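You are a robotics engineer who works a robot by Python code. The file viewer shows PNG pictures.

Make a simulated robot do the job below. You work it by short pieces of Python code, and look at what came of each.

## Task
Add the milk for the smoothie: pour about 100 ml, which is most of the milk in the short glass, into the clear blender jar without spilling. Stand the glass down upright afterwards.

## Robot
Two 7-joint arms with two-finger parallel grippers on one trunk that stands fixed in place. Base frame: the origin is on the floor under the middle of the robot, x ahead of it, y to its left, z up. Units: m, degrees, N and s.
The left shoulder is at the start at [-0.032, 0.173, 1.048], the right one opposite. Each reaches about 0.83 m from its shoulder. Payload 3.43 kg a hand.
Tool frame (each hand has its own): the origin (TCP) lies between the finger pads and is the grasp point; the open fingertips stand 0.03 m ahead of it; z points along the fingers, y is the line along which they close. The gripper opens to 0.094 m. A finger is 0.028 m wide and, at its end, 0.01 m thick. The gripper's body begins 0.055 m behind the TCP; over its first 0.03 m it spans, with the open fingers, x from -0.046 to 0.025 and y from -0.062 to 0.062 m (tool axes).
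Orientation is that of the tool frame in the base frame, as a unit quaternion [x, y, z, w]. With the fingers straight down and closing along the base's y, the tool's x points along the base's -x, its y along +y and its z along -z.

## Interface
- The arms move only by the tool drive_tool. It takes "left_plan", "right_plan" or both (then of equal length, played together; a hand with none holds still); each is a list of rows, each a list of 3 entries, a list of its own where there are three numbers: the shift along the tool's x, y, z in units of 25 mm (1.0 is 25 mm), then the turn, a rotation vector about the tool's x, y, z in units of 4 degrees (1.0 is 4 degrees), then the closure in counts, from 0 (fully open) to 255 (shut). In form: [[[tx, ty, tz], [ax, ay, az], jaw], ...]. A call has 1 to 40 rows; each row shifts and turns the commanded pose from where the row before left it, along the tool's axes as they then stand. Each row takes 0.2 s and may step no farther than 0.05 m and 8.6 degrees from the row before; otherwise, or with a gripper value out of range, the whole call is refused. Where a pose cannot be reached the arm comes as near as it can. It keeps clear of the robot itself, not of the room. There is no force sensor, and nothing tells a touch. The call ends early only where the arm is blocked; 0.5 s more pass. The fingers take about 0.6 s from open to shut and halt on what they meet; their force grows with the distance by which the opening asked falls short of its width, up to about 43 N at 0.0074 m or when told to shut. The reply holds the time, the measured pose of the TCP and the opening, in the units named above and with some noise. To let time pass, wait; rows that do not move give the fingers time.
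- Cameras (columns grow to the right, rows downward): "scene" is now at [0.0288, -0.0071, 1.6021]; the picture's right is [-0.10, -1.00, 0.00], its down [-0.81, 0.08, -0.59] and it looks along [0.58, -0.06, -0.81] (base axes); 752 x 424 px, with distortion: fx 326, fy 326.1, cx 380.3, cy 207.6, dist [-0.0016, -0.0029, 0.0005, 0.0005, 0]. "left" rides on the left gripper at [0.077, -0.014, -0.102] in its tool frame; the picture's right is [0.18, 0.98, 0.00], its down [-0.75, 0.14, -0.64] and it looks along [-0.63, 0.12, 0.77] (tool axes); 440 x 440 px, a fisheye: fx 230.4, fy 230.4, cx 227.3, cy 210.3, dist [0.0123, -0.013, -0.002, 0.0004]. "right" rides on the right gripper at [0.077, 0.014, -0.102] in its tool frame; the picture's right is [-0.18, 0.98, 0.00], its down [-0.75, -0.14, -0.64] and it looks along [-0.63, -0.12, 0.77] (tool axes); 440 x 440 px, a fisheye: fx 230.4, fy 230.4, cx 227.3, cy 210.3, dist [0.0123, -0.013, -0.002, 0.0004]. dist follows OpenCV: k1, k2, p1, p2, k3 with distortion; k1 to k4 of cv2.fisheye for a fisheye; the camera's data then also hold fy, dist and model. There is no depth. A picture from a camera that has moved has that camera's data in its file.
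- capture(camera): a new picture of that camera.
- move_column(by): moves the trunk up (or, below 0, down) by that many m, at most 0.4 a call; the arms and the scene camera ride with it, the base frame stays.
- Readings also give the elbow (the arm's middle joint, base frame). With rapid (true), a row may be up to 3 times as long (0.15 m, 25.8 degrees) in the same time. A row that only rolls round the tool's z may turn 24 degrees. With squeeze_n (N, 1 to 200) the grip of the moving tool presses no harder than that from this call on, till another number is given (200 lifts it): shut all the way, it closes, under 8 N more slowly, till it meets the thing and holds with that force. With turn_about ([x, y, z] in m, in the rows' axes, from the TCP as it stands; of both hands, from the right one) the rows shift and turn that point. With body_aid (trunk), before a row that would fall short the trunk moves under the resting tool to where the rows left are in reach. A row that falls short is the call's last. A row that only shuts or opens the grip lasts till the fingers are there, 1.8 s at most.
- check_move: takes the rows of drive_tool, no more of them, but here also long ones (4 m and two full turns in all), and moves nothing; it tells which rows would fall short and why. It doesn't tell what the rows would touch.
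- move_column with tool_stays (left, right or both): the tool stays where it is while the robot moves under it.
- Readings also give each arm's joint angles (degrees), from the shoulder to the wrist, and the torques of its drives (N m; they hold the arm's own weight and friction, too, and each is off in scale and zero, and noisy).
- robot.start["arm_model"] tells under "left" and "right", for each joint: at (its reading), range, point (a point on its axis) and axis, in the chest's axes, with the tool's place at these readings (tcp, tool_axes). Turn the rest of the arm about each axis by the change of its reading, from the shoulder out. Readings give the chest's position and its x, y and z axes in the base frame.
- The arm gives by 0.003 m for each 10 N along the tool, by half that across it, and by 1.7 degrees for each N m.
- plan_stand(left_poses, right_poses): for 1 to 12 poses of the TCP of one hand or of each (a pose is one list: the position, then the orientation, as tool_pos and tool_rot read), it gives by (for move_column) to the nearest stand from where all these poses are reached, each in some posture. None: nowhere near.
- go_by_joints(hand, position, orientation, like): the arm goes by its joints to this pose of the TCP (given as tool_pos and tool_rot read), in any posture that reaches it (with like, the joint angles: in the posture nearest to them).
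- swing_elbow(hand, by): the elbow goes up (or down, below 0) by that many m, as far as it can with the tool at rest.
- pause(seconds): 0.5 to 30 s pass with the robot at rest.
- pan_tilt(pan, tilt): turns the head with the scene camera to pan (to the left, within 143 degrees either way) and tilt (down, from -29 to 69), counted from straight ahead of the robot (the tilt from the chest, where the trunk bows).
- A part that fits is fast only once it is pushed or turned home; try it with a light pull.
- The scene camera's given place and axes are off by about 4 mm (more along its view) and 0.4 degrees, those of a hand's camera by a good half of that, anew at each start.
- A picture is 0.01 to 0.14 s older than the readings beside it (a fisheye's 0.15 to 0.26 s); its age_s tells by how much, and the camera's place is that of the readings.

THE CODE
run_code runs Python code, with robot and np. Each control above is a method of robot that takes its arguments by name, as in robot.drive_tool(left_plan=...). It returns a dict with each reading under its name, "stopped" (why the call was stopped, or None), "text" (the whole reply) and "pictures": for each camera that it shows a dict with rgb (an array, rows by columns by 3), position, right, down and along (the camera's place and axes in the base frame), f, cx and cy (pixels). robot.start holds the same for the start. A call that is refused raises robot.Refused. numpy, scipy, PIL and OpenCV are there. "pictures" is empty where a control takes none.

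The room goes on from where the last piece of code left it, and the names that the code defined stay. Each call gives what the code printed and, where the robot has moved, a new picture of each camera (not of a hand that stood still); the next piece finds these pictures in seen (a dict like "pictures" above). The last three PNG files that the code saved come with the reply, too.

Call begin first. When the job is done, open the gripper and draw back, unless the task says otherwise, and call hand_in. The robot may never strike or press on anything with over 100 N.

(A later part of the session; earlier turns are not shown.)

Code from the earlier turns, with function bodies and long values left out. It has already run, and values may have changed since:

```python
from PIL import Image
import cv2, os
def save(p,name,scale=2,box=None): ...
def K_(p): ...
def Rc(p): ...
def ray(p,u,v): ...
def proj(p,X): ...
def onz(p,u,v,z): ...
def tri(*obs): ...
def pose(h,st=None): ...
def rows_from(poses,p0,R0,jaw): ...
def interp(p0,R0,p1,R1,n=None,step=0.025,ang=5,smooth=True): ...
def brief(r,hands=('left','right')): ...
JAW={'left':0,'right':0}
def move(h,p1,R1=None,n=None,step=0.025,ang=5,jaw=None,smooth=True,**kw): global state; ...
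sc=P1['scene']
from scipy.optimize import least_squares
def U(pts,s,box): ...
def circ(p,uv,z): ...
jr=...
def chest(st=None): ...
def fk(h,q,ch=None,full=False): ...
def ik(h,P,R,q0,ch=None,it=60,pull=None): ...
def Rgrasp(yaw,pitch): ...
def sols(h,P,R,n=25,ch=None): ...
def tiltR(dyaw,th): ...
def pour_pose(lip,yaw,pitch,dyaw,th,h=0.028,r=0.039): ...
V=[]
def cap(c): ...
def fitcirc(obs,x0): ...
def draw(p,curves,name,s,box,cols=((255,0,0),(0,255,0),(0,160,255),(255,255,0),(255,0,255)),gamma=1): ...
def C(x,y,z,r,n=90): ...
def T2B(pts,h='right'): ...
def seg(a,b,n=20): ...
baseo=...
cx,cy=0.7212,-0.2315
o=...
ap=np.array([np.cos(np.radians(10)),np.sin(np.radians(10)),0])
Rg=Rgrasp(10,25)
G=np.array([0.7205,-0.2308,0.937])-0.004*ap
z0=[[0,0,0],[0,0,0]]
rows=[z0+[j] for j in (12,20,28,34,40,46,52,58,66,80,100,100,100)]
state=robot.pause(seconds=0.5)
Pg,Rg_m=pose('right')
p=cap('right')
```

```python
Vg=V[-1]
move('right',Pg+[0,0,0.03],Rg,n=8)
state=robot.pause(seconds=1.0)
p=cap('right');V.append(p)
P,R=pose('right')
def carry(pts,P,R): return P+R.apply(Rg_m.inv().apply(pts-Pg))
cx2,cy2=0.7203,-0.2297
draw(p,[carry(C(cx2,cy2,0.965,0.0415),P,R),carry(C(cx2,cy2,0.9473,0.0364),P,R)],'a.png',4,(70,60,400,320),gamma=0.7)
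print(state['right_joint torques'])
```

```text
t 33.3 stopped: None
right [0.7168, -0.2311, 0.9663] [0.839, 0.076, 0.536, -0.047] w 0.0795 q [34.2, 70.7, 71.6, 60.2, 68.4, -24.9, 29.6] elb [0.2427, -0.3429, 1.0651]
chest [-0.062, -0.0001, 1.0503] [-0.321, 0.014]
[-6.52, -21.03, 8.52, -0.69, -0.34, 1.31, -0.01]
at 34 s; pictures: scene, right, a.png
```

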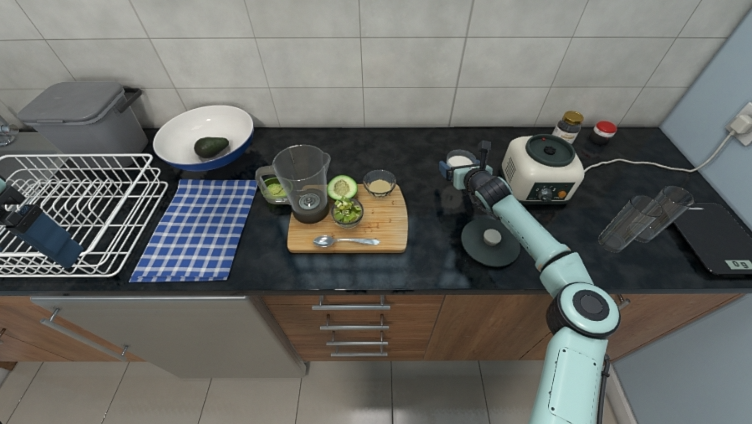

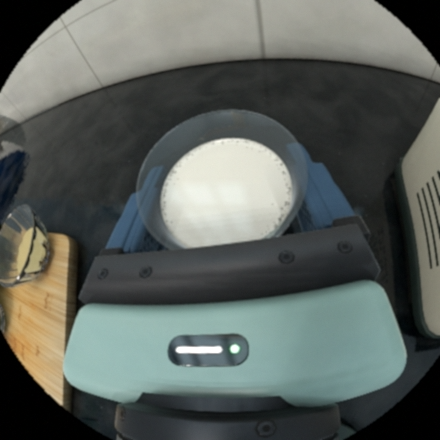

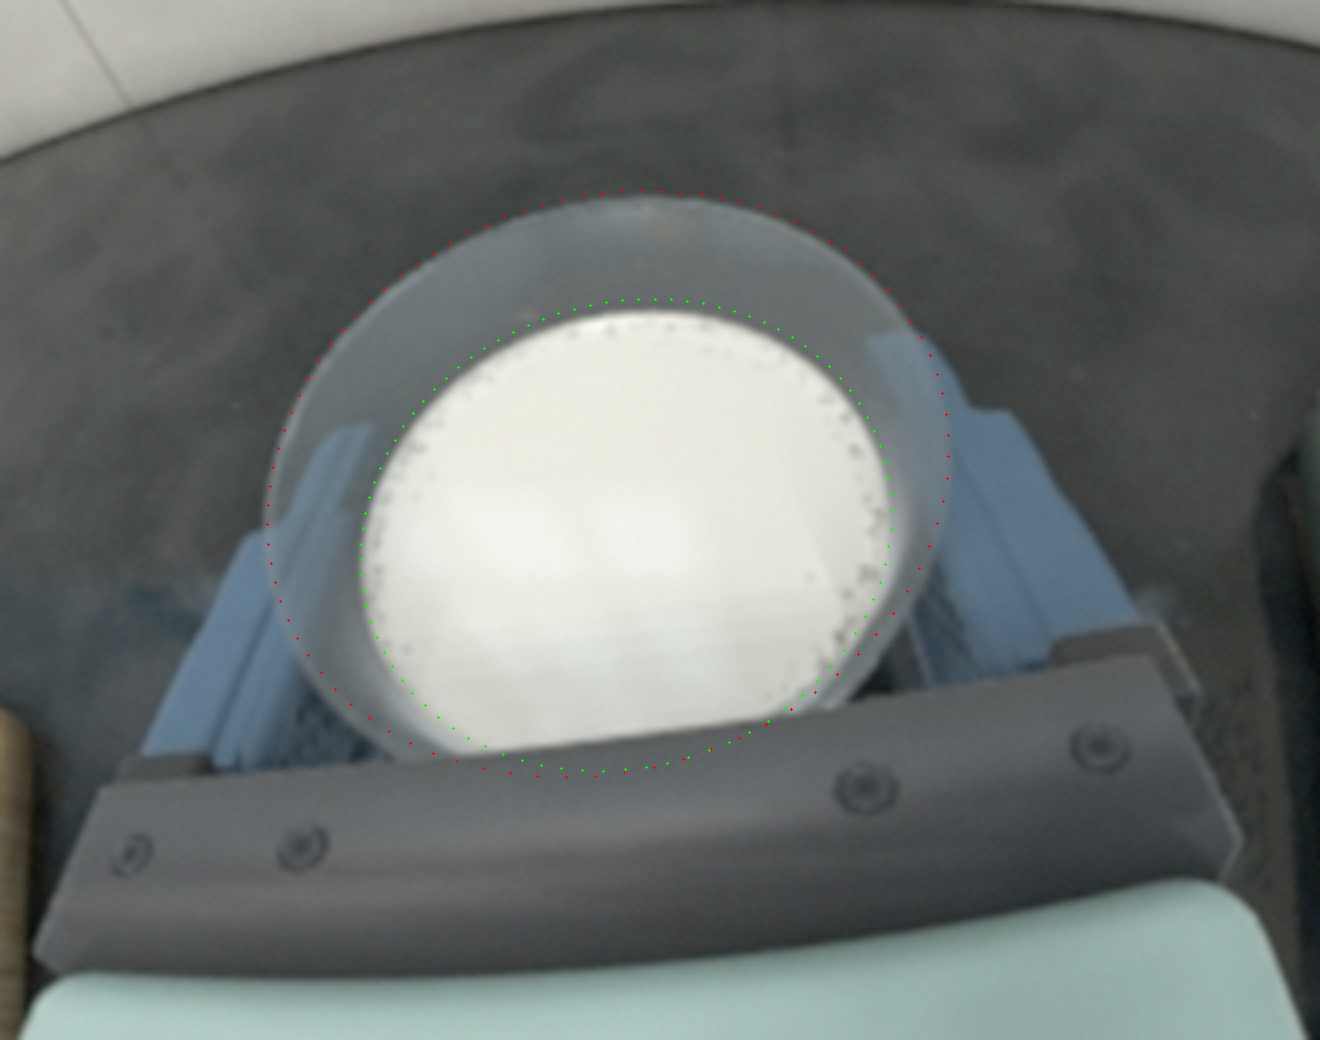

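```python
move('right',[0.69,-0.22,1.10],Rg,n=14)
move('right',[0.56,-0.14,1.22],Rgrasp(10,25),n=20)
Pl=np.array([0.40,0.33,1.22]);Rl=Rgrasp(-35,20)
q,e,pts=ik('left',Pl,Rl,[-70,45,-105,100,-80,-45,-37]);print(q,e,pts[3])
for P_,R_ in (([0.48,0.03,1.16],Rgrasp(-70,-5)),([0.42,0.30,1.12],Rgrasp(-30,5))):
    q2,e,pts=ik('left',np.array(P_),R_,q);print(q2,e,pts[3])
```

```text
t 37.6 stopped: None
right [0.6898, -0.2187, 1.1018] [0.839, 0.072, 0.538, -0.044] w 0.0795 q [33.7, 58.7, 79.0, 64.8, 77.3, -37.3, 27.4] elb [0.2319, -0.3468, 1.1318]
chest [-0.0625, -0.0001, 1.0497] [-0.321, 0.014]
t 41.9 stopped: None
right [0.5615, -0.1408, 1.2194] [0.841, 0.074, 0.534, -0.047] w 0.0795 q [42.4, 38.2, 90.1, 91.3, 80.3, -49.9, 49.1] elb [0.1556, -0.359, 1.2333]
chest [-0.0607, 0.0002, 1.051] [-0.321, 0.014]
[ -65.8866   20.7781 -118.9338  100.3939  -98.0561  -82.9187 -108.0986] 0.00016538282838526975 [0.0666 0.2066 1.3559]
[ -41.8491   36.6029  -58.9255   99.9532  -69.8798  -92.088  -129.1231] 1.4930673210696176e-05 [0.168  0.1502 1.3034]
[ -42.0552   14.4625  -84.4163  120.9702  -76.4726  -75.6922 -140.1179] 1.1543542409257762e-05 [0.0827 0.2522 1.3418]
at 42 s; pictures: scene, right
```

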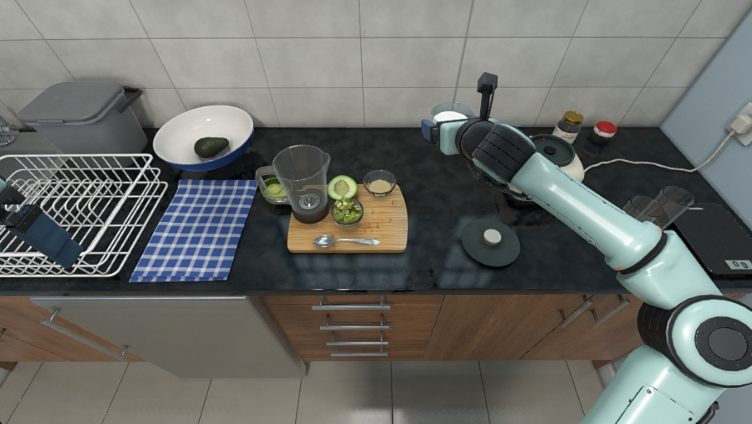

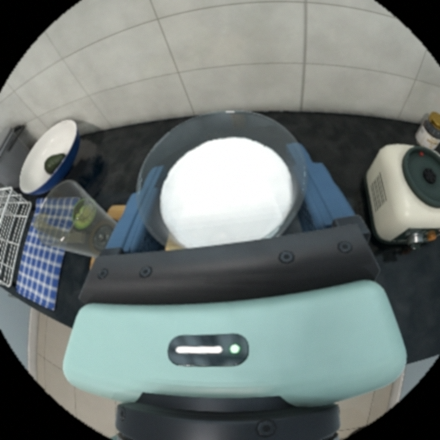

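```python
S=sols('left',Pl,Rl,40)
for q,pts in S: print(q.round(0),pts[3])
```

```text
[-113.  -79.  -30.  100.   97.  -84.   -4.] [0.1076 0.4659 1.0235]
[ 73.  75. 145. 100. 104. -76.  -6.] [0.0777 0.4793 1.0426]
[-98. -68. -42. 100. 114. -65. -10.] [0.0352 0.4897 1.079 ]
[ 91.  60. 131. 100. 127. -54. -17.] [-0.0021  0.4879  1.123 ]
[ 93.  58. 130. 100. 131. -52. -19.] [-0.0093  0.4859  1.1334]
[ 94.  57. 129. 100. 133. -51. -21.] [-0.0136  0.4842  1.1402]
[-80. -51. -55. 100. 145. -45. -29.] [-0.032   0.4729  1.1733]
[-79. -50. -55. 100. 147. -45. -30.] [-0.0337  0.4712  1.1773]
[-79. -49. -56. 100. 148. -44. -32.] [-0.0356  0.4694  1.1814]
[ -40.   45. -123.  100.  -74. -113. -106.] [0.1786 0.1476 1.2946]
[ -45.   40. -120.  100.  -80. -106. -108.] [0.1537 0.1552 1.3144]
[-41. -16. -58. 100.  42.  48.  92.] [-0.041   0.3474  1.3219]
[-36. -14. -55. 100.  45.  50.  89.] [-0.037   0.3382  1.3277]
[ -30.  -13.  -52.  100. -131.  -52.  -93.] [-0.0325  0.3287  1.3331]
[ -28.  -12.  -50.  100. -130.  -52.  -94.] [-0.0308  0.3253  1.335 ]
[ -5.  -8. -33. 100.  56.  57.  82.] [-0.0189  0.3038  1.3451]
[ -5.  -8. -33. 100.  56.  57.  82.] [-0.0188  0.3037  1.3452]
[  -3.   -8.  -31.  100. -123.  -57.  -98.] [-0.0179  0.3024  1.3457]
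[   1.   -8.  -28.  100. -122.  -58.  -98.] [-0.0164  0.3     1.3466]
[  3.  -8. -26. 100.  58.  58.  81.] [-0.0155  0.2984  1.3473]
[ 17.  -7. -14. 100.  60.  60.  80.] [-0.0106  0.291   1.3499]
[  26.   -7.   -6.  100. -119.  -61. -100.] [-0.0074  0.2864  1.3515]
[ 28.  -7.  -4. 100.  62.  61.  79.] [-0.0067  0.2853  1.3518]
[ 30.  -7.  -3. 100.  62.  61.  79.] [-0.0063  0.2847  1.352 ]
[ 40.  -7.   7. 100.  63.  62.  79.] [-0.0027  0.2797  1.3535]
[ -63.   23. -118.  100.   84.   85.   72.] [0.0758 0.1994 1.3535]
[ 48.  -7.  14. 100.  64.  63.  78.] [0.0004 0.2756 1.3546]
[  55.   -7.   20.  100. -115.  -64. -102.] [0.0031 0.2721 1.3554]
[  58.   -7.   22.  100. -114.  -65. -103.] [0.0042 0.2705 1.3558]
[ 71.  -8.  33. 100.  68.  67.  76.] [0.0105 0.2626 1.3574]
[ 73.  -9.  35. 100.  68.  67.  76.] [0.0115 0.2614 1.3576]
[-104.    9. -143.  100.   69.   68.   76.] [0.0135 0.2589 1.3581]
[  88.  -11.   47.  100. -109.  -70. -105.] [0.0226 0.2486 1.3593]
at 42 s; pictures: none, as the robot has not moved
```

```python
q0=np.array(state['left_joint angles'])
for g in ([-79,-50,-55,100,147,-45,-30],[-70,-40,-60,100,-10,42,125]):
    q,e,pts=ik('left',Pl,Rl,g);print(q.round(),e,pts[3])
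    print(np.array([fk('left',q0+(q-q0)*s)[0] for s in np.linspace(0,1,7)]).round(2).tolist())
    for P_,R_ in (([0.50,0.03,1.16],Rgrasp(-60,-5)),([0.42,0.30,1.12],Rgrasp(-30,5))):
        q2=q
        for a_,b_ in interp(Pl,Rl,P_,R_,n=10): q2,e,pts=ik('left',a_,b_,q2)
        print('   ',q2.round(),round(e,4),pts[3])
```

```text
[-79. -50. -55. 100. 147. -45. -30.] 2.0475343974548826e-05 [-0.0338  0.4711  1.1774]
[[0.24, 0.43, 1.29], [0.33, 0.36, 1.32], [0.37, 0.33, 1.43], [0.38, 0.39, 1.5], [0.4, 0.47, 1.46], [0.43, 0.45, 1.33], [0.4, 0.33, 1.22]]
    [-127.  -64.  -87.  105.  162.   -9.  -69.] 0.0127 [0.1771 0.4195 1.0869]
    [-80. -61. -71. 121. 136. -11. -33.] 0.0 [-0.0412  0.4922  1.1085]
[-69. -39. -60. 100.  -7.  40. 130.] 1.7699152863760625e-06 [-0.0522  0.439   1.2336]
[[0.24, 0.43, 1.29], [0.27, 0.43, 1.27], [0.3, 0.42, 1.25], [0.33, 0.41, 1.24], [0.36, 0.39, 1.23], [0.38, 0.36, 1.22], [0.4, 0.33, 1.22]]
    [-127.  -61.  -90.  105.   13.    9.   89.] 0.0118 [0.1731 0.4186 1.1083]
    [-78. -57. -73. 121. -13.   8. 119.] 0.0 [-0.0444  0.4864  1.1332]
at 42 s; pictures: none, as the robot has not moved
```

```python
state=robot.go_by_joints(hand='left',position=Pl.tolist(),orientation=Rl.as_quat().tolist(),like=[-69,-39,-60,100,-7,40,130]);brief(state)
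state=robot.pause(seconds=0.5)
J=[cap('left')]
move('left',[0.47,0.30,1.17],Rgrasp(-35,15),step=0.02)
state=robot.pause(seconds=0.5)
J.append(cap('left'))
save(J[0],'a.png',6,(140,50,320,230));save(J[1],'b.png',6,(130,50,330,250))
```

```text
t 46.1 stopped: None
left [0.4014, 0.3295, 1.2201] [0.783, -0.245, 0.546, 0.172] w 0.0941 q [-67.6, -36.5, -61.0, 99.7, -2.3, 39.8, 125.9] elb [-0.0529, 0.4315, 1.2435]
right [0.561, -0.141, 1.2173] [0.841, 0.074, 0.534, -0.047] w 0.0795 q [42.1, 38.1, 90.1, 91.0, 80.4, -50.0, 48.9] elb [0.1577, -0.3606, 1.2304]
chest [-0.0619, -0.0003, 1.0507] [-0.321, 0.014]
t 48.5 stopped: None
left [0.4686, 0.3016, 1.172] [0.756, -0.24, 0.581, 0.183] w 0.0941 q [-87.5, -39.7, -78.1, 100.3, -2.4, 26.0, 119.6] elb [0.009, 0.4492, 1.2116]
chest [-0.062, -0.0001, 1.0506] [-0.321, 0.014]
at 49 s; pictures: scene, left, a.png, b.png
```

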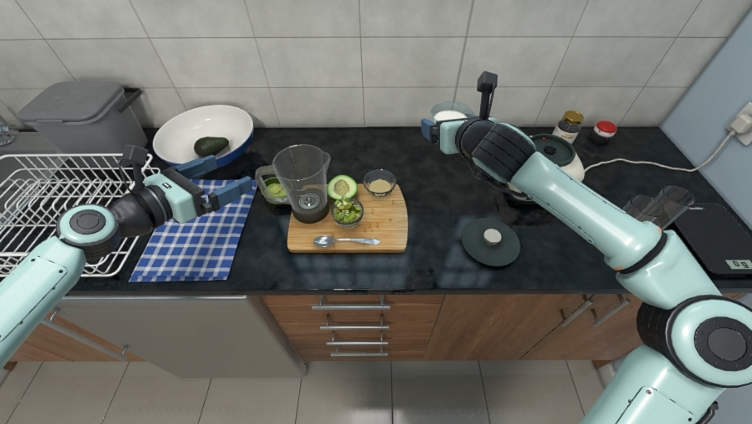

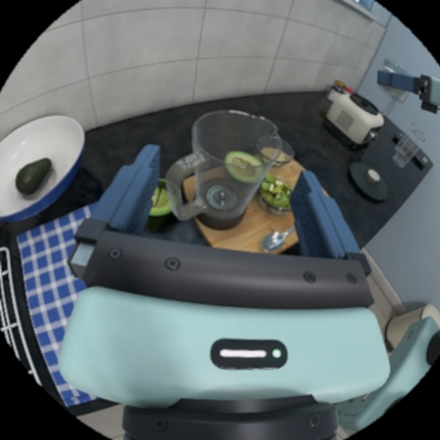

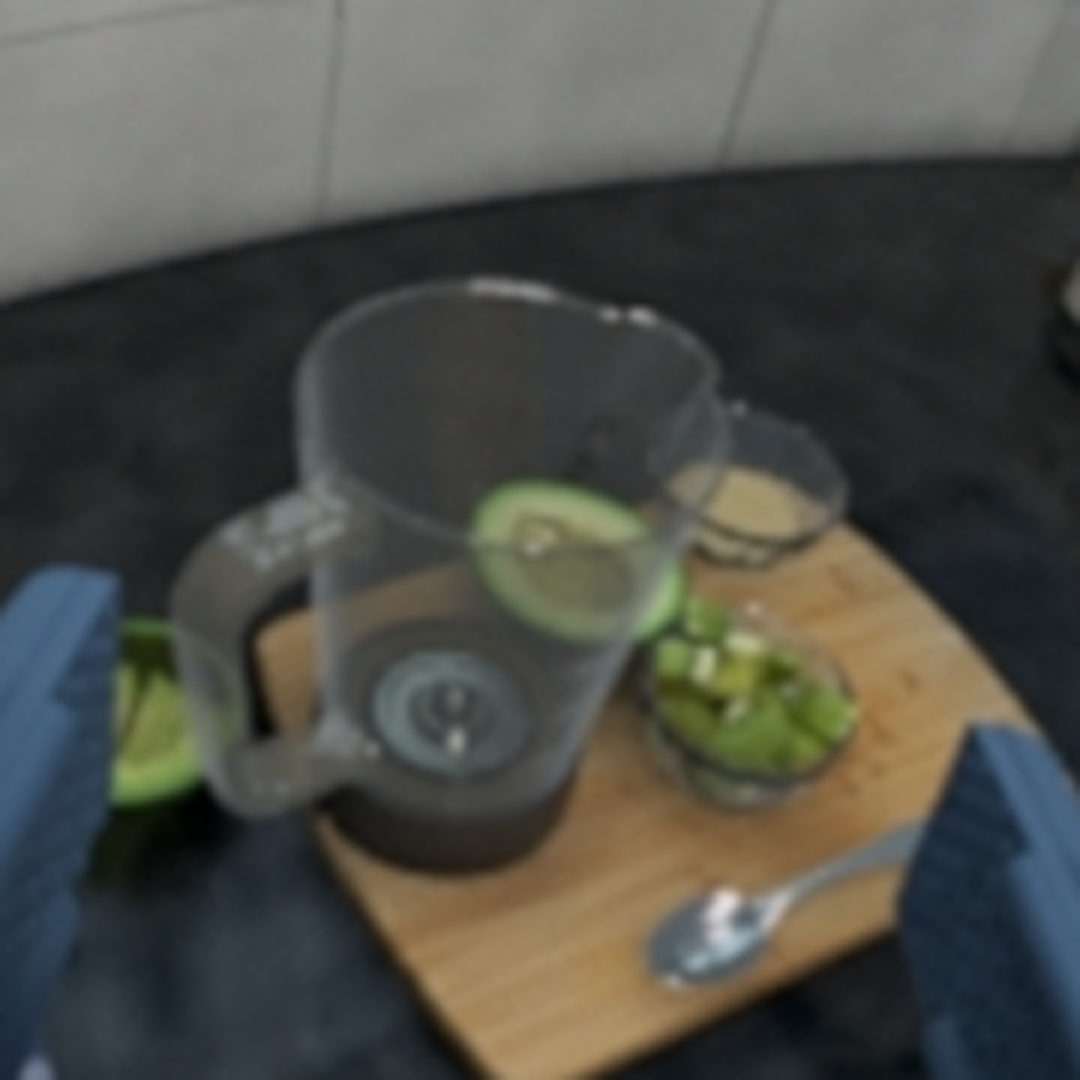

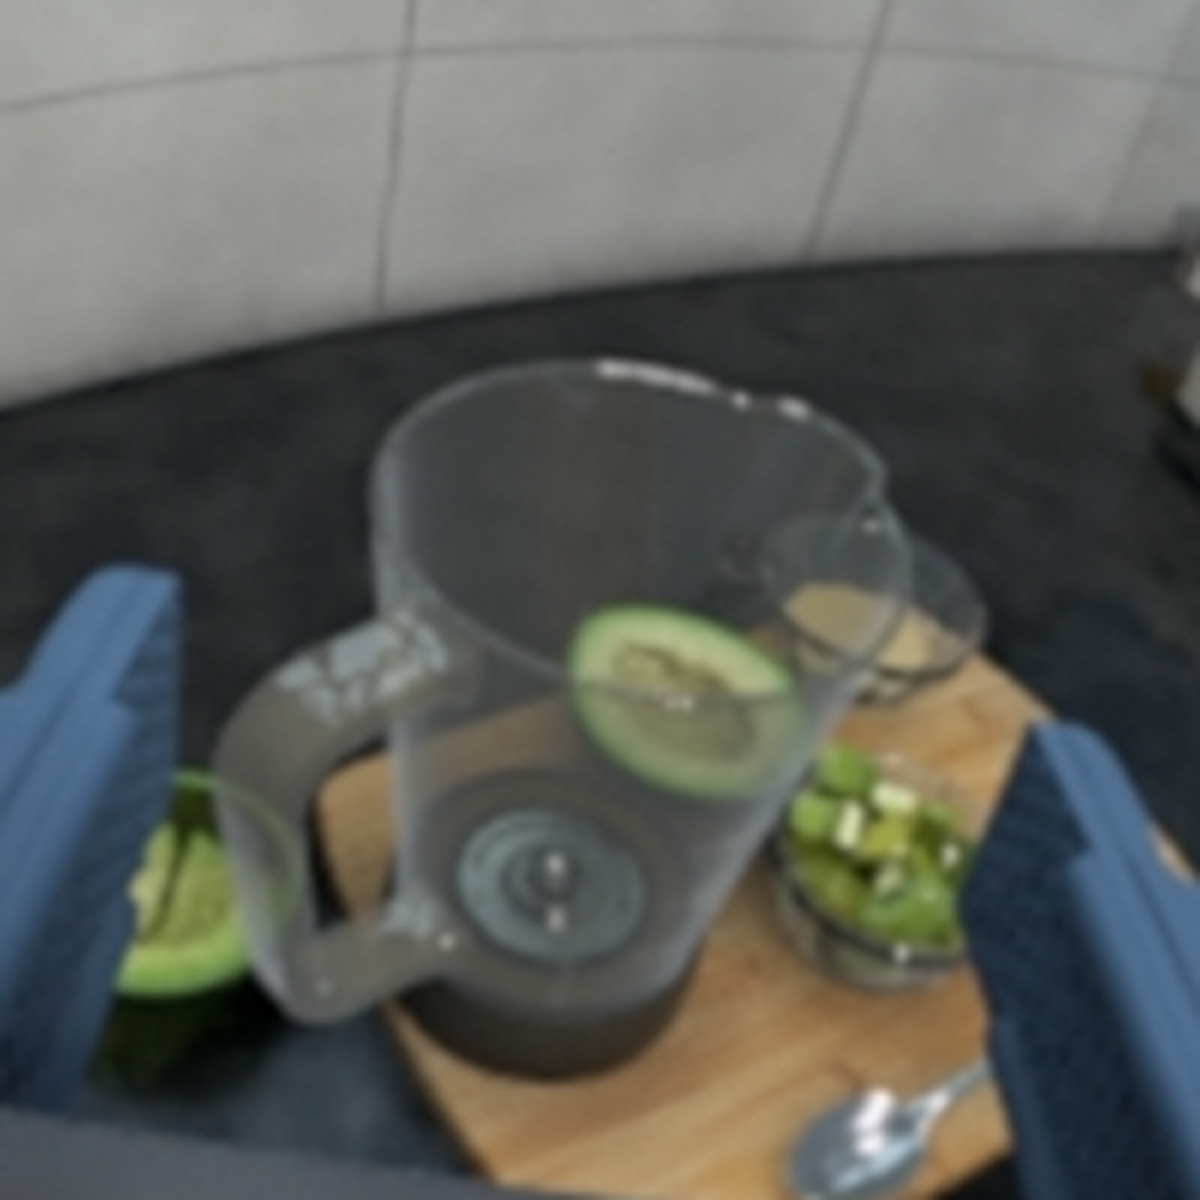

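```python
jo=[(J[0],U([(302,390),(335,325),(400,292),(480,283),(560,298),(725,440),(690,510),(600,543),(480,543),(380,505),(320,450)],6,(140,50))),
(J[1],U([(377,490),(410,420),(490,375),(600,362),(700,385),(908,570),(880,650),(790,695),(680,700),(560,675),(450,615),(395,550)],6,(130,50)))]
jf=fitcirc(jo+[(sc,jr)],[0.607,0.19,1.09,0.06]);print(jf,fitcirc(jo,[0.607,0.19,1.09,0.06]))
JC=jf[0]
draw(J[1],[C(*JC)],'a.png',5,(130,50,330,250))
pr_=cap('right');draw(pr_,[C(*JC)],'b.png',6,(10,150,160,300))
draw(cap('scene'),[C(*JC)],'c.png',8,(245,130,365,240))
```

```text
(array([0.6003, 0.1883, 1.0946, 0.0605]), np.float64(0.006911417612973439), np.float64(0.00229806183290661)) (array([0.5935, 0.1927, 1.0993, 0.0585]), np.float64(0.001660312045714693), np.float64(0.0007518097671131876))
at 49 s; pictures: a.png, b.png, c.png
```

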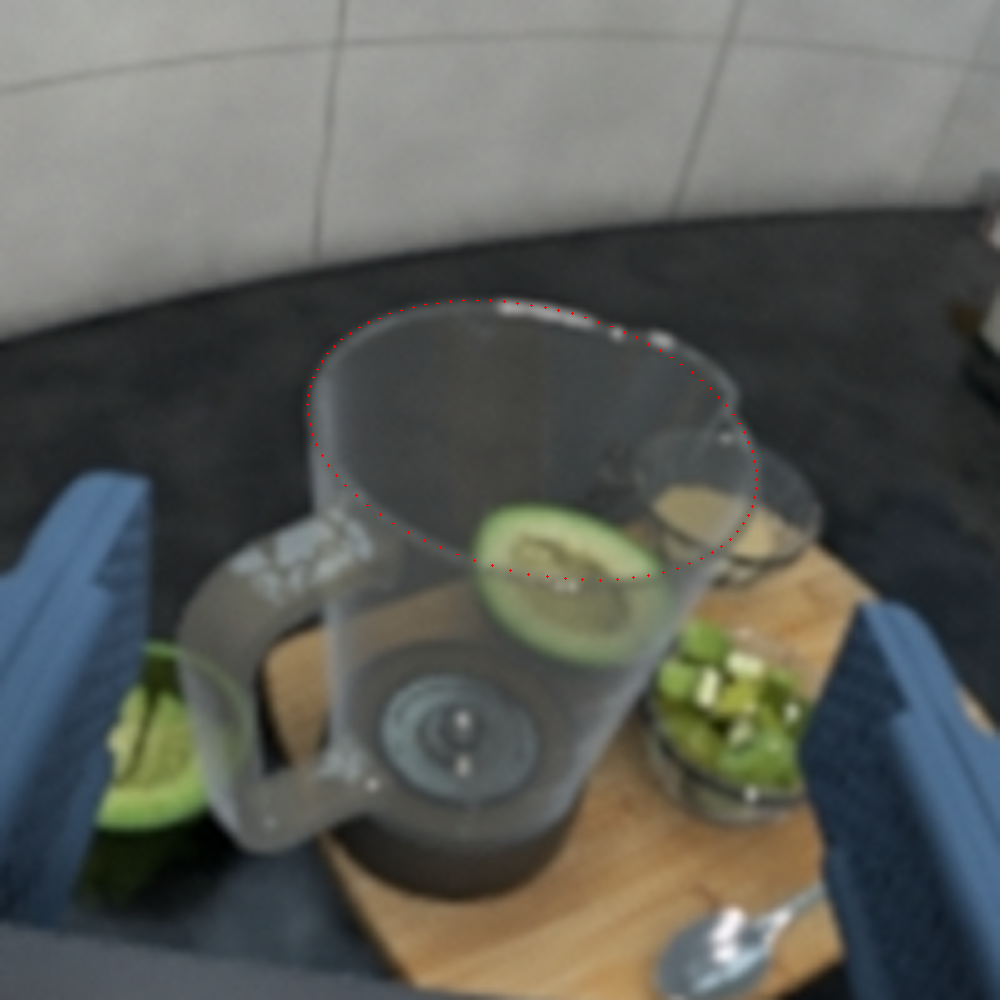

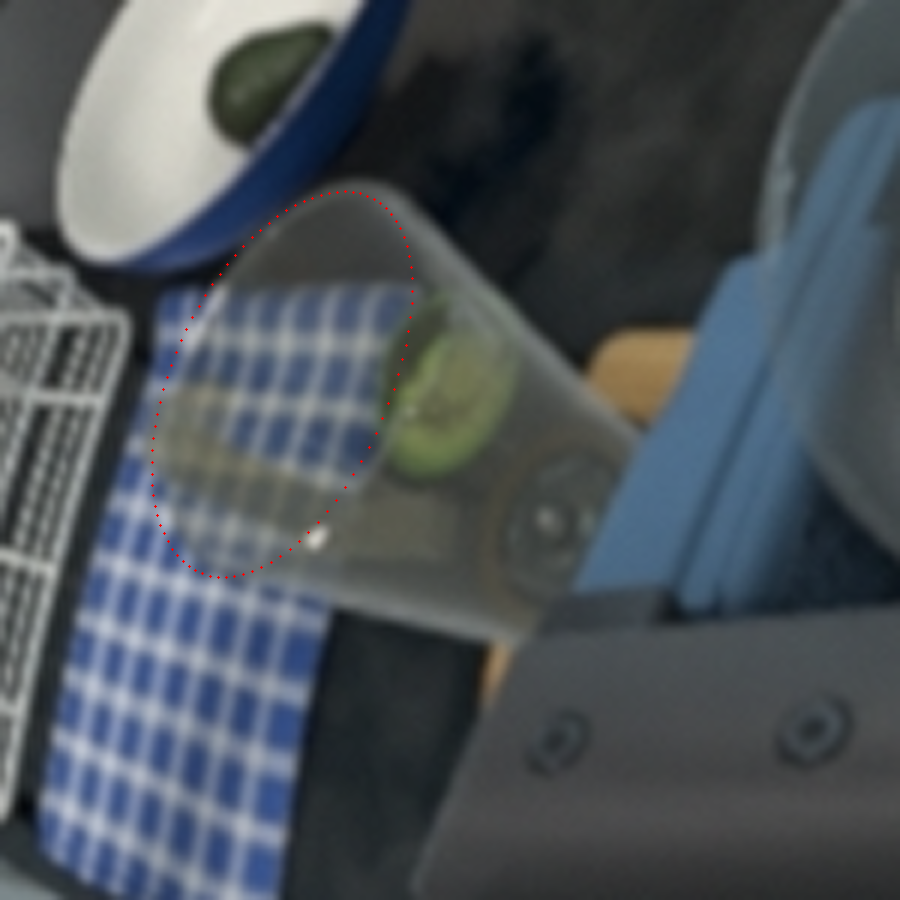

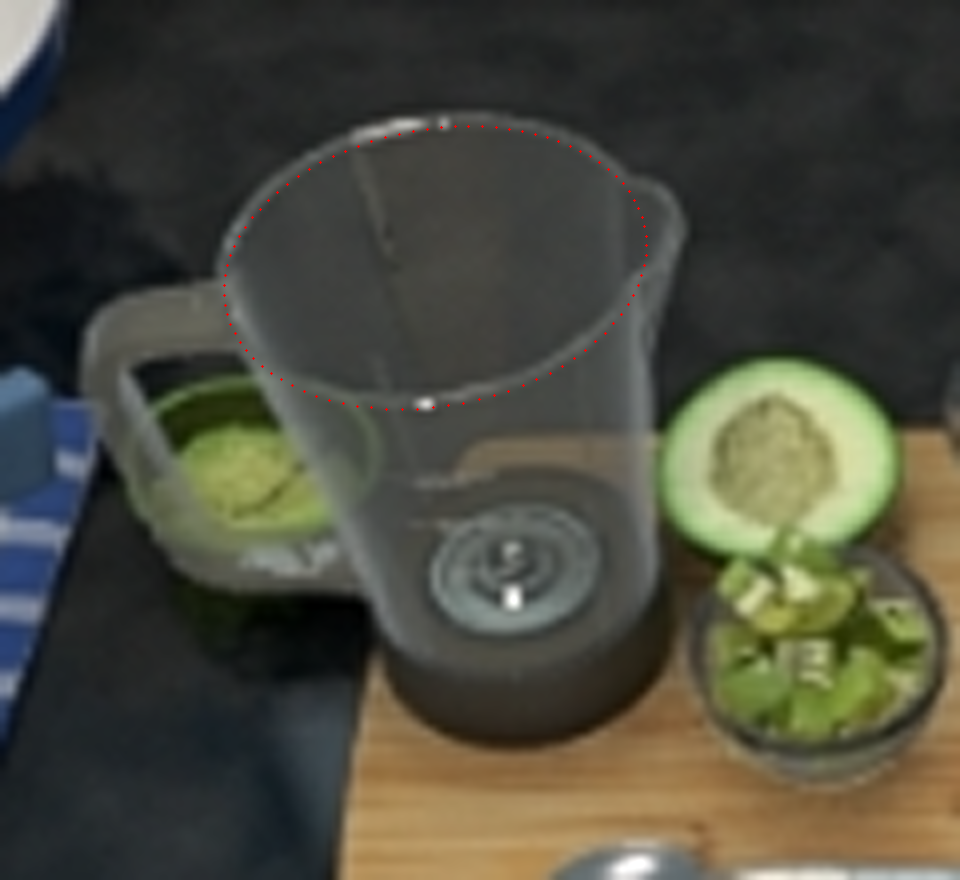

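```python
JC=np.array([0.602,0.188,1.095,0.060])
PLm=np.array([0.455,0.235,1.19]);RLm=Rgrasp(-50,-6)
PRm=np.array([0.485,0.09,1.255]);RRm=Rgrasp(55,25)
def chk(h,p1,R1,n=20):
    p0,R0=pose(h);rows=rows_from(interp(p0,R0,p1,R1,n),p0,R0,JAW[h])
    q=state[h+'_joint angles']
    for a_,b_ in interp(p0,R0,p1,R1,n): q,e,pts=ik(h,a_,b_,q)
    print(robot.check_move(**{h+'_plan':rows})['text'],q.round(),round(e,4),pts[3])
chk('left',PLm,RLm);chk('right',PRm,RRm)
```

```text
every row is in reach [-99. -62. -72. 105.  -3.  25. 108.] 0.0 [0.0483 0.4838 1.0959]
every row is in reach [ 17.  52.  96.  81. 103. -52.  10.] 0.0 [ 0.2349 -0.2818  1.1966]
at 49 s; pictures: scene
```

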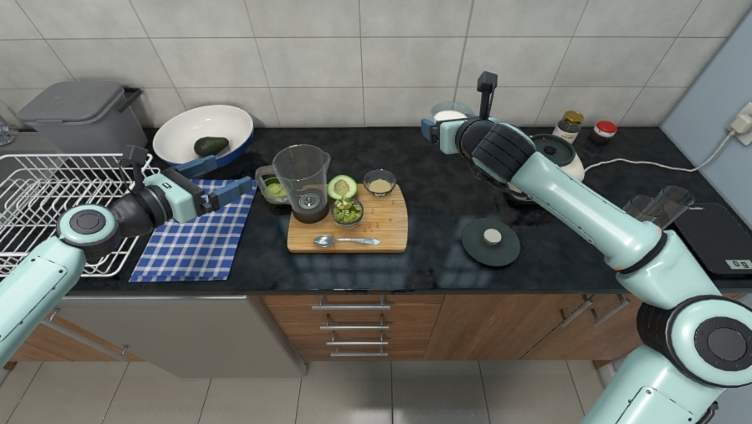

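```python
move('left',PLm,RLm,n=12)
move('right',PRm,RRm,n=30)
state=robot.pause(seconds=2)
M0=[cap('left') for i in range(4)];M0pose=pose('right');M0r=cap('right')
print(M0[0]['position'],proj(M0[0],pose('right')[0]))
```

```text
t 51.8 stopped: None
left [0.4541, 0.2345, 1.1879] [0.604, -0.282, 0.675, 0.317] w 0.0941 q [-99.0, -63.0, -72.3, 104.9, -2.8, 25.1, 107.5] elb [0.0487, 0.4841, 1.0924]
chest [-0.0623, -0.0001, 1.0502] [-0.321, 0.014]
t 58.2 stopped: None
right [0.485, 0.0899, 1.2584] [0.748, 0.391, 0.475, -0.25] w 0.0795 q [17.3, 52.0, 95.6, 81.0, 103.8, -52.1, 10.1] elb [0.2332, -0.2809, 1.2005]
chest [-0.0617, -0.0003, 1.051] [-0.321, 0.014]
[0.3944 0.3294 1.2541] [[302.2216  89.3647]]
at 60 s; pictures: scene, right, left
```

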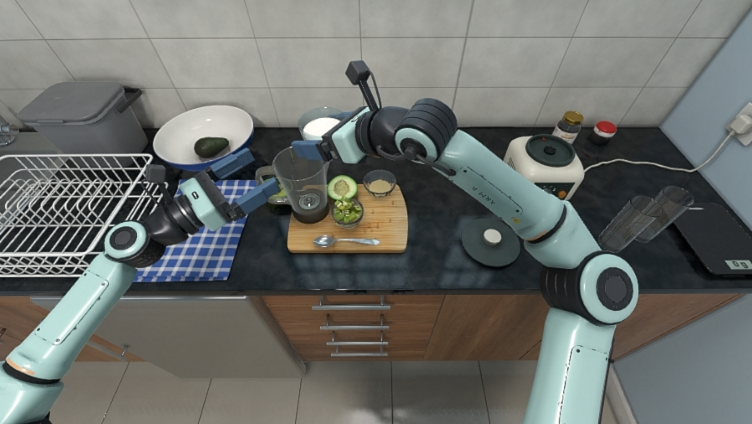

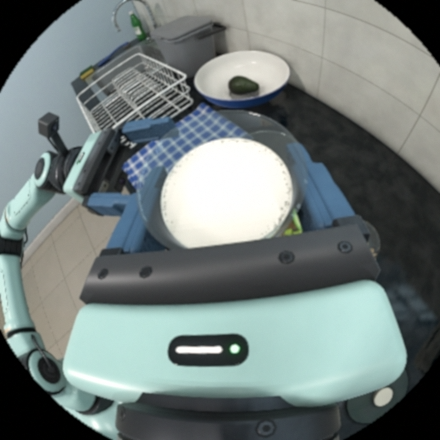

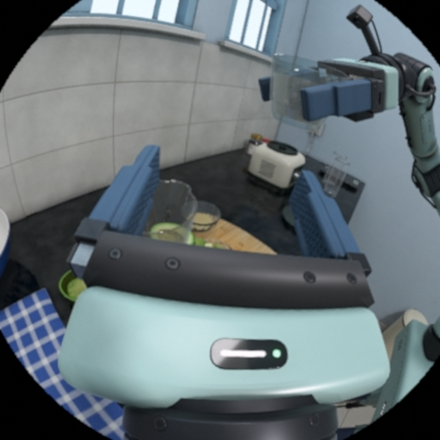

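```python
def avg(ps):
    p=dict(ps[0]);p['rgb']=np.mean([q['rgb'].astype(float) for q in ps],0)
    for k in('position','right','down','along'): p[k]=np.mean([q[k] for q in ps],0)
    return p
def ortho(p,c,w=0.06,h=0.05,res=0.0001,up=np.array([0,0,1.])):
    # picture on the plane through c that contains 'up' and faces the camera
    v=c-p['position'];v=v-up*(v@up);v/=np.linalg.norm(v);rt=np.cross(v,up)
    a=np.arange(-w,w,res);b=np.arange(h,-h,-res)
    X=c+a[None,:,None]*rt+b[:,None,None]*up
    uv=proj(p,X.reshape(-1,3)).reshape(len(b),len(a),2).astype(np.float32)
    im=cv2.remap(p['rgb'].astype(np.float32),uv[...,0],uv[...,1],cv2.INTER_CUBIC)
    return im,rt,v
def stretch(im,lo=1,hi=99):
    a,b=np.percentile(im,[lo,hi]);return np.clip((im-a)/(b-a)*255,0,255).astype(np.uint8)
def grid(im,res=0.0001,step=0.01):
    im=im.copy();n=int(round(step/res))
    for y in range(0,im.shape[0],n):
        for x in range(0,im.shape[1],n): cv2.circle(im,(x,y),2,(255,0,0),-1)
    return im
A0=avg(M0);P,R=M0pose
gc=carry(np.array([cx2,cy2,0.935]),P,R)
im,rt,v=ortho(A0,gc)
Image.fromarray(grid(stretch(im))).save('a.png');print(gc,rt,v)
```

```text
[0.486  0.0932 1.2561] [-0.9323 -0.3616  0.    ] [ 0.3616 -0.9323  0.    ]
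at 60 s; pictures: a.png
```

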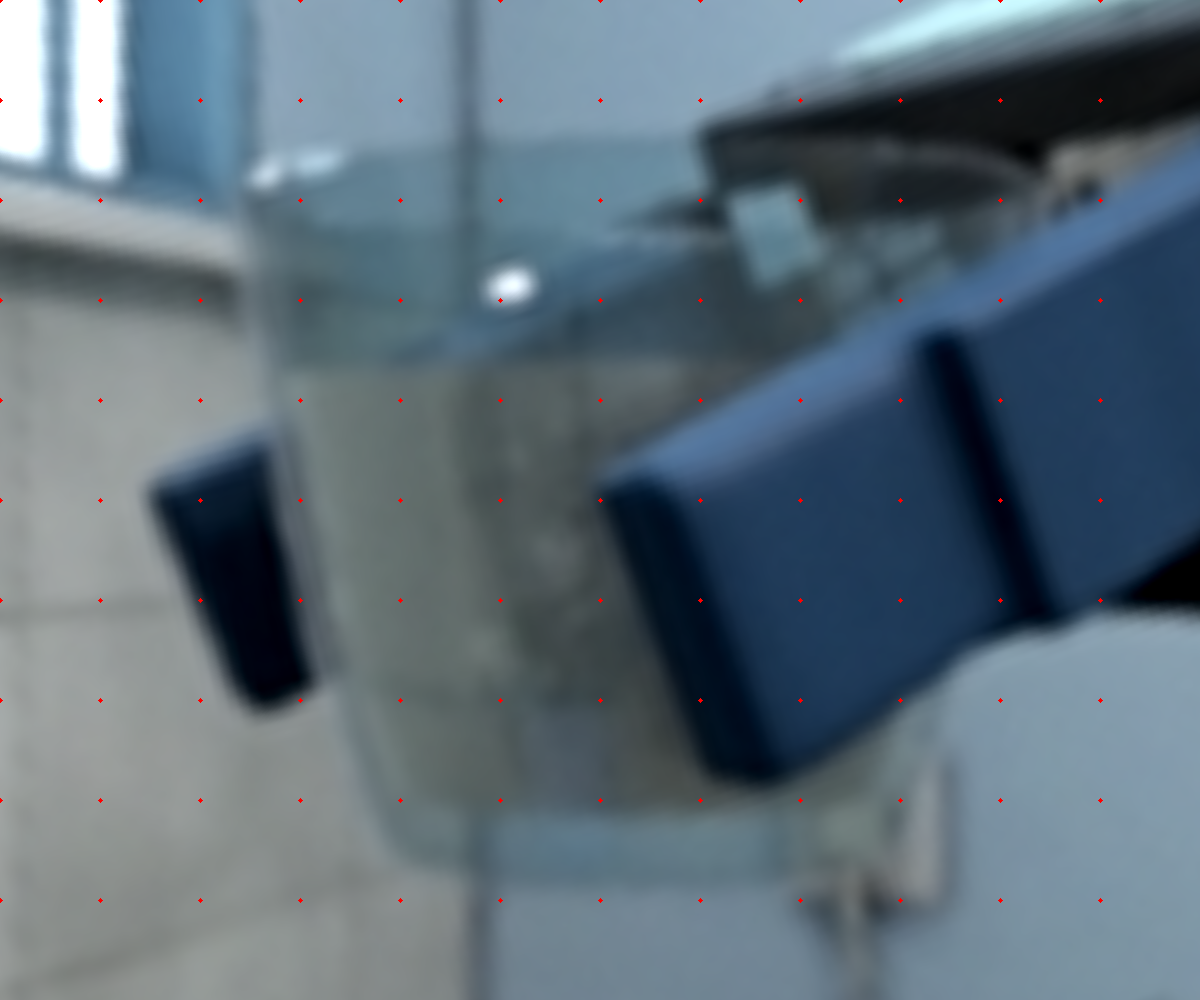

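```python
PRm=np.array([0.44,0.12,1.262]);RRm=Rgrasp(85,25)
chk('right',PRm,RRm)
move('right',PRm,RRm,n=16)
state=robot.pause(seconds=2)
M1=[cap('left') for i in range(6)];M1pose=pose('right')
A1=avg(M1);P,R=M1pose
gc=carry(np.array([cx2,cy2,0.935]),P,R)
im,rt,v=ortho(A1,gc)
Image.fromarray(grid(stretch(im))).save('a.png');print(gc,rt,v,A1['position'])
```

```text
every row is in reach [  9.  63. 106.  67. 121. -69. -24.] 0.0 [ 0.2656 -0.237   1.1608]
t 63.6 stopped: None
right [0.4401, 0.1213, 1.262] [0.624, 0.568, 0.397, -0.362] w 0.0795 q [9.3, 63.3, 105.6, 67.1, 121.6, -68.9, -23.6] elb [0.2656, -0.2377, 1.1626]
chest [-0.0617, -0.0003, 1.051] [-0.321, 0.014]
[0.4391 0.1249 1.2598] [-0.9769 -0.2135  0.    ] [ 0.2135 -0.9769  0.    ] [0.3944 0.3295 1.2541]
at 66 s; pictures: scene, right, a.png
```

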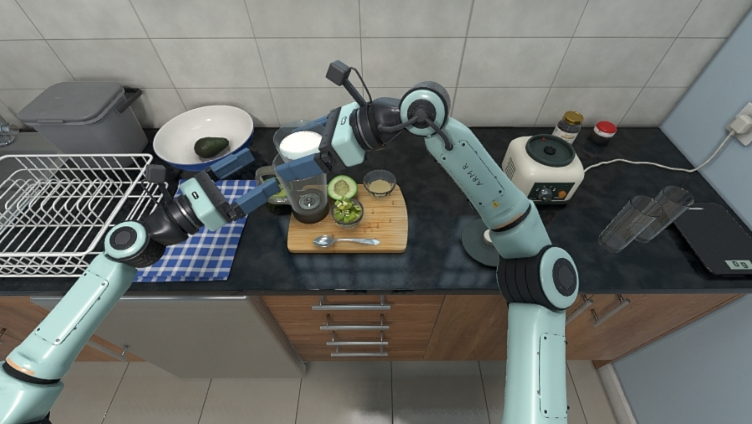

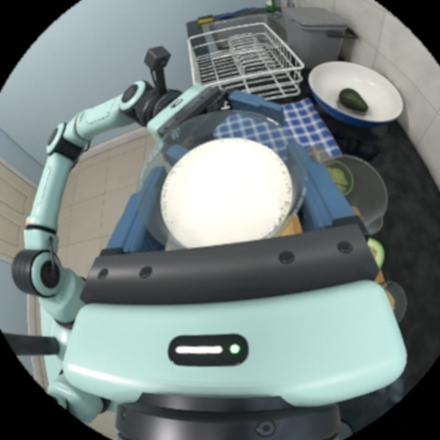

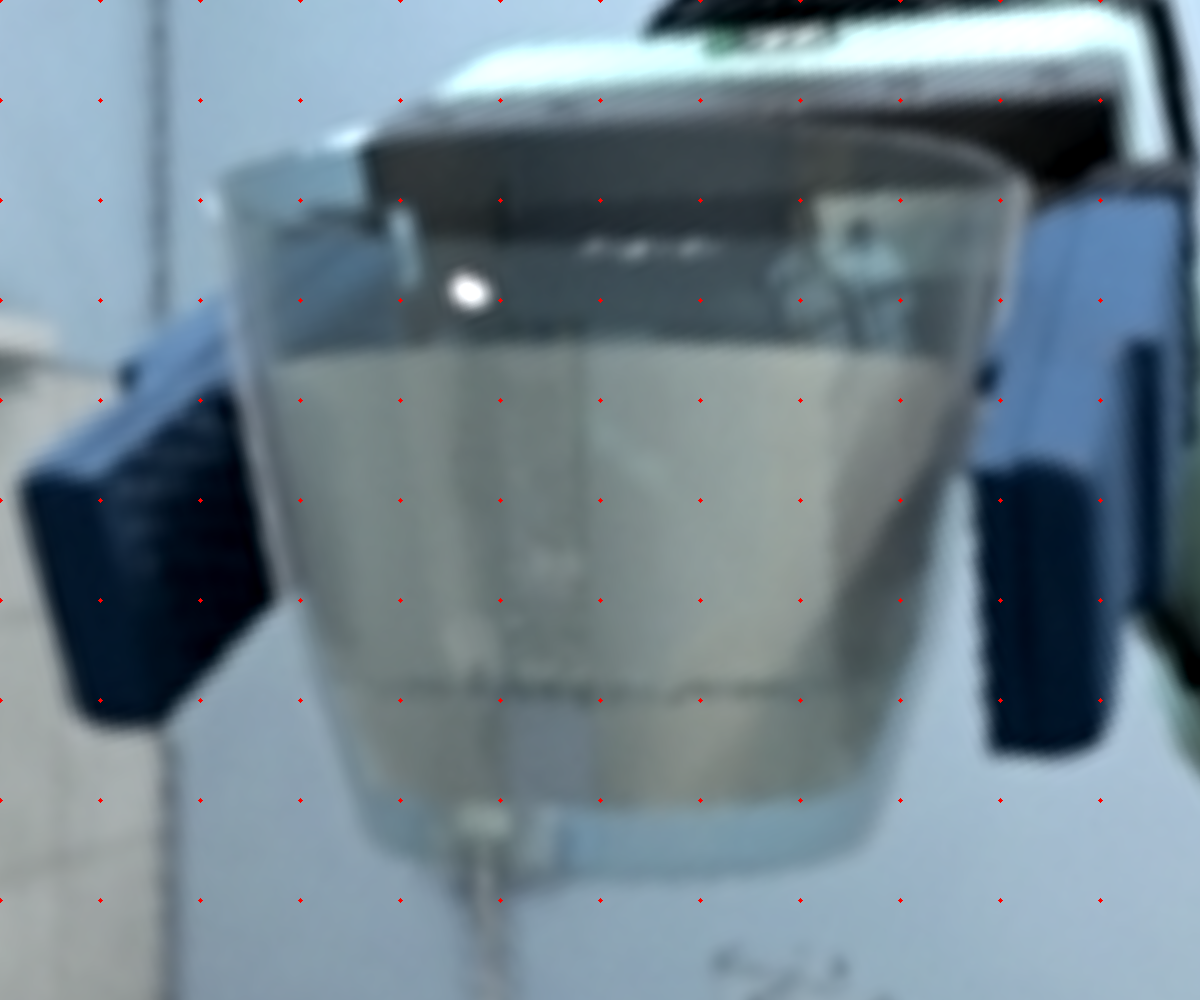

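```python
def ortho_draw(p,c,curves,name,w=0.06,h=0.05,res=0.0001,lo=1,hi=99,up=np.array([0,0,1.])):
    im,rt,v=ortho(p,c,w,h,res,up);im=stretch(im,lo,hi).copy()
    cols=((255,0,0),(0,255,0),(0,160,255),(255,255,0),(255,0,255))
    o=p['position']
    for i,cv in enumerate(curves):
        for X in cv:
            Y=o+(X-o)*((c-o)@v)/((X-o)@v)
            cv2.circle(im,(int(round(((Y-c)@rt+w)/res)),int(round((h-(Y-c)@up)/res))),2,cols[i%5],-1)
    Image.fromarray(im).save(name)
def fingers(P,R,wd):
    cur=[]
    for sy in (1,-1):
        a=sy*wd/2;b=sy*(wd/2+0.01)
        cur.append(P+R.apply(np.vstack([seg([0.014,a,0.03],[-0.014,a,0.03],12),seg([0.014,b,0.03],[-0.014,b,0.03],12),seg([0.014,a,0.03],[0.014,b,0.03],5),seg([-0.014,a,0.03],[-0.014,b,0.03],5)])))
    cur.append(P+R.apply(seg([0.025,-0.05,-0.055],[0.025,0.05,-0.055],21)))
    return np.vstack(cur)
P,R=M1pose
ortho_draw(A1,gc,[fingers(P,R,0.0795),carry(C(cx2,cy2,0.965,0.0413),P,R),carry(C(cx2,cy2,0.9473,0.0364),P,R)],'a.png',w=0.065)
P,R=M0pose
ortho_draw(A0,carry(np.array([cx2,cy2,0.935]),P,R),[fingers(P,R,0.0795),carry(C(cx2,cy2,0.965,0.0413),P,R),carry(C(cx2,cy2,0.9473,0.0364),P,R)],'b.png',w=0.065)
```

```text
at 66 s; pictures: a.png, b.png
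```

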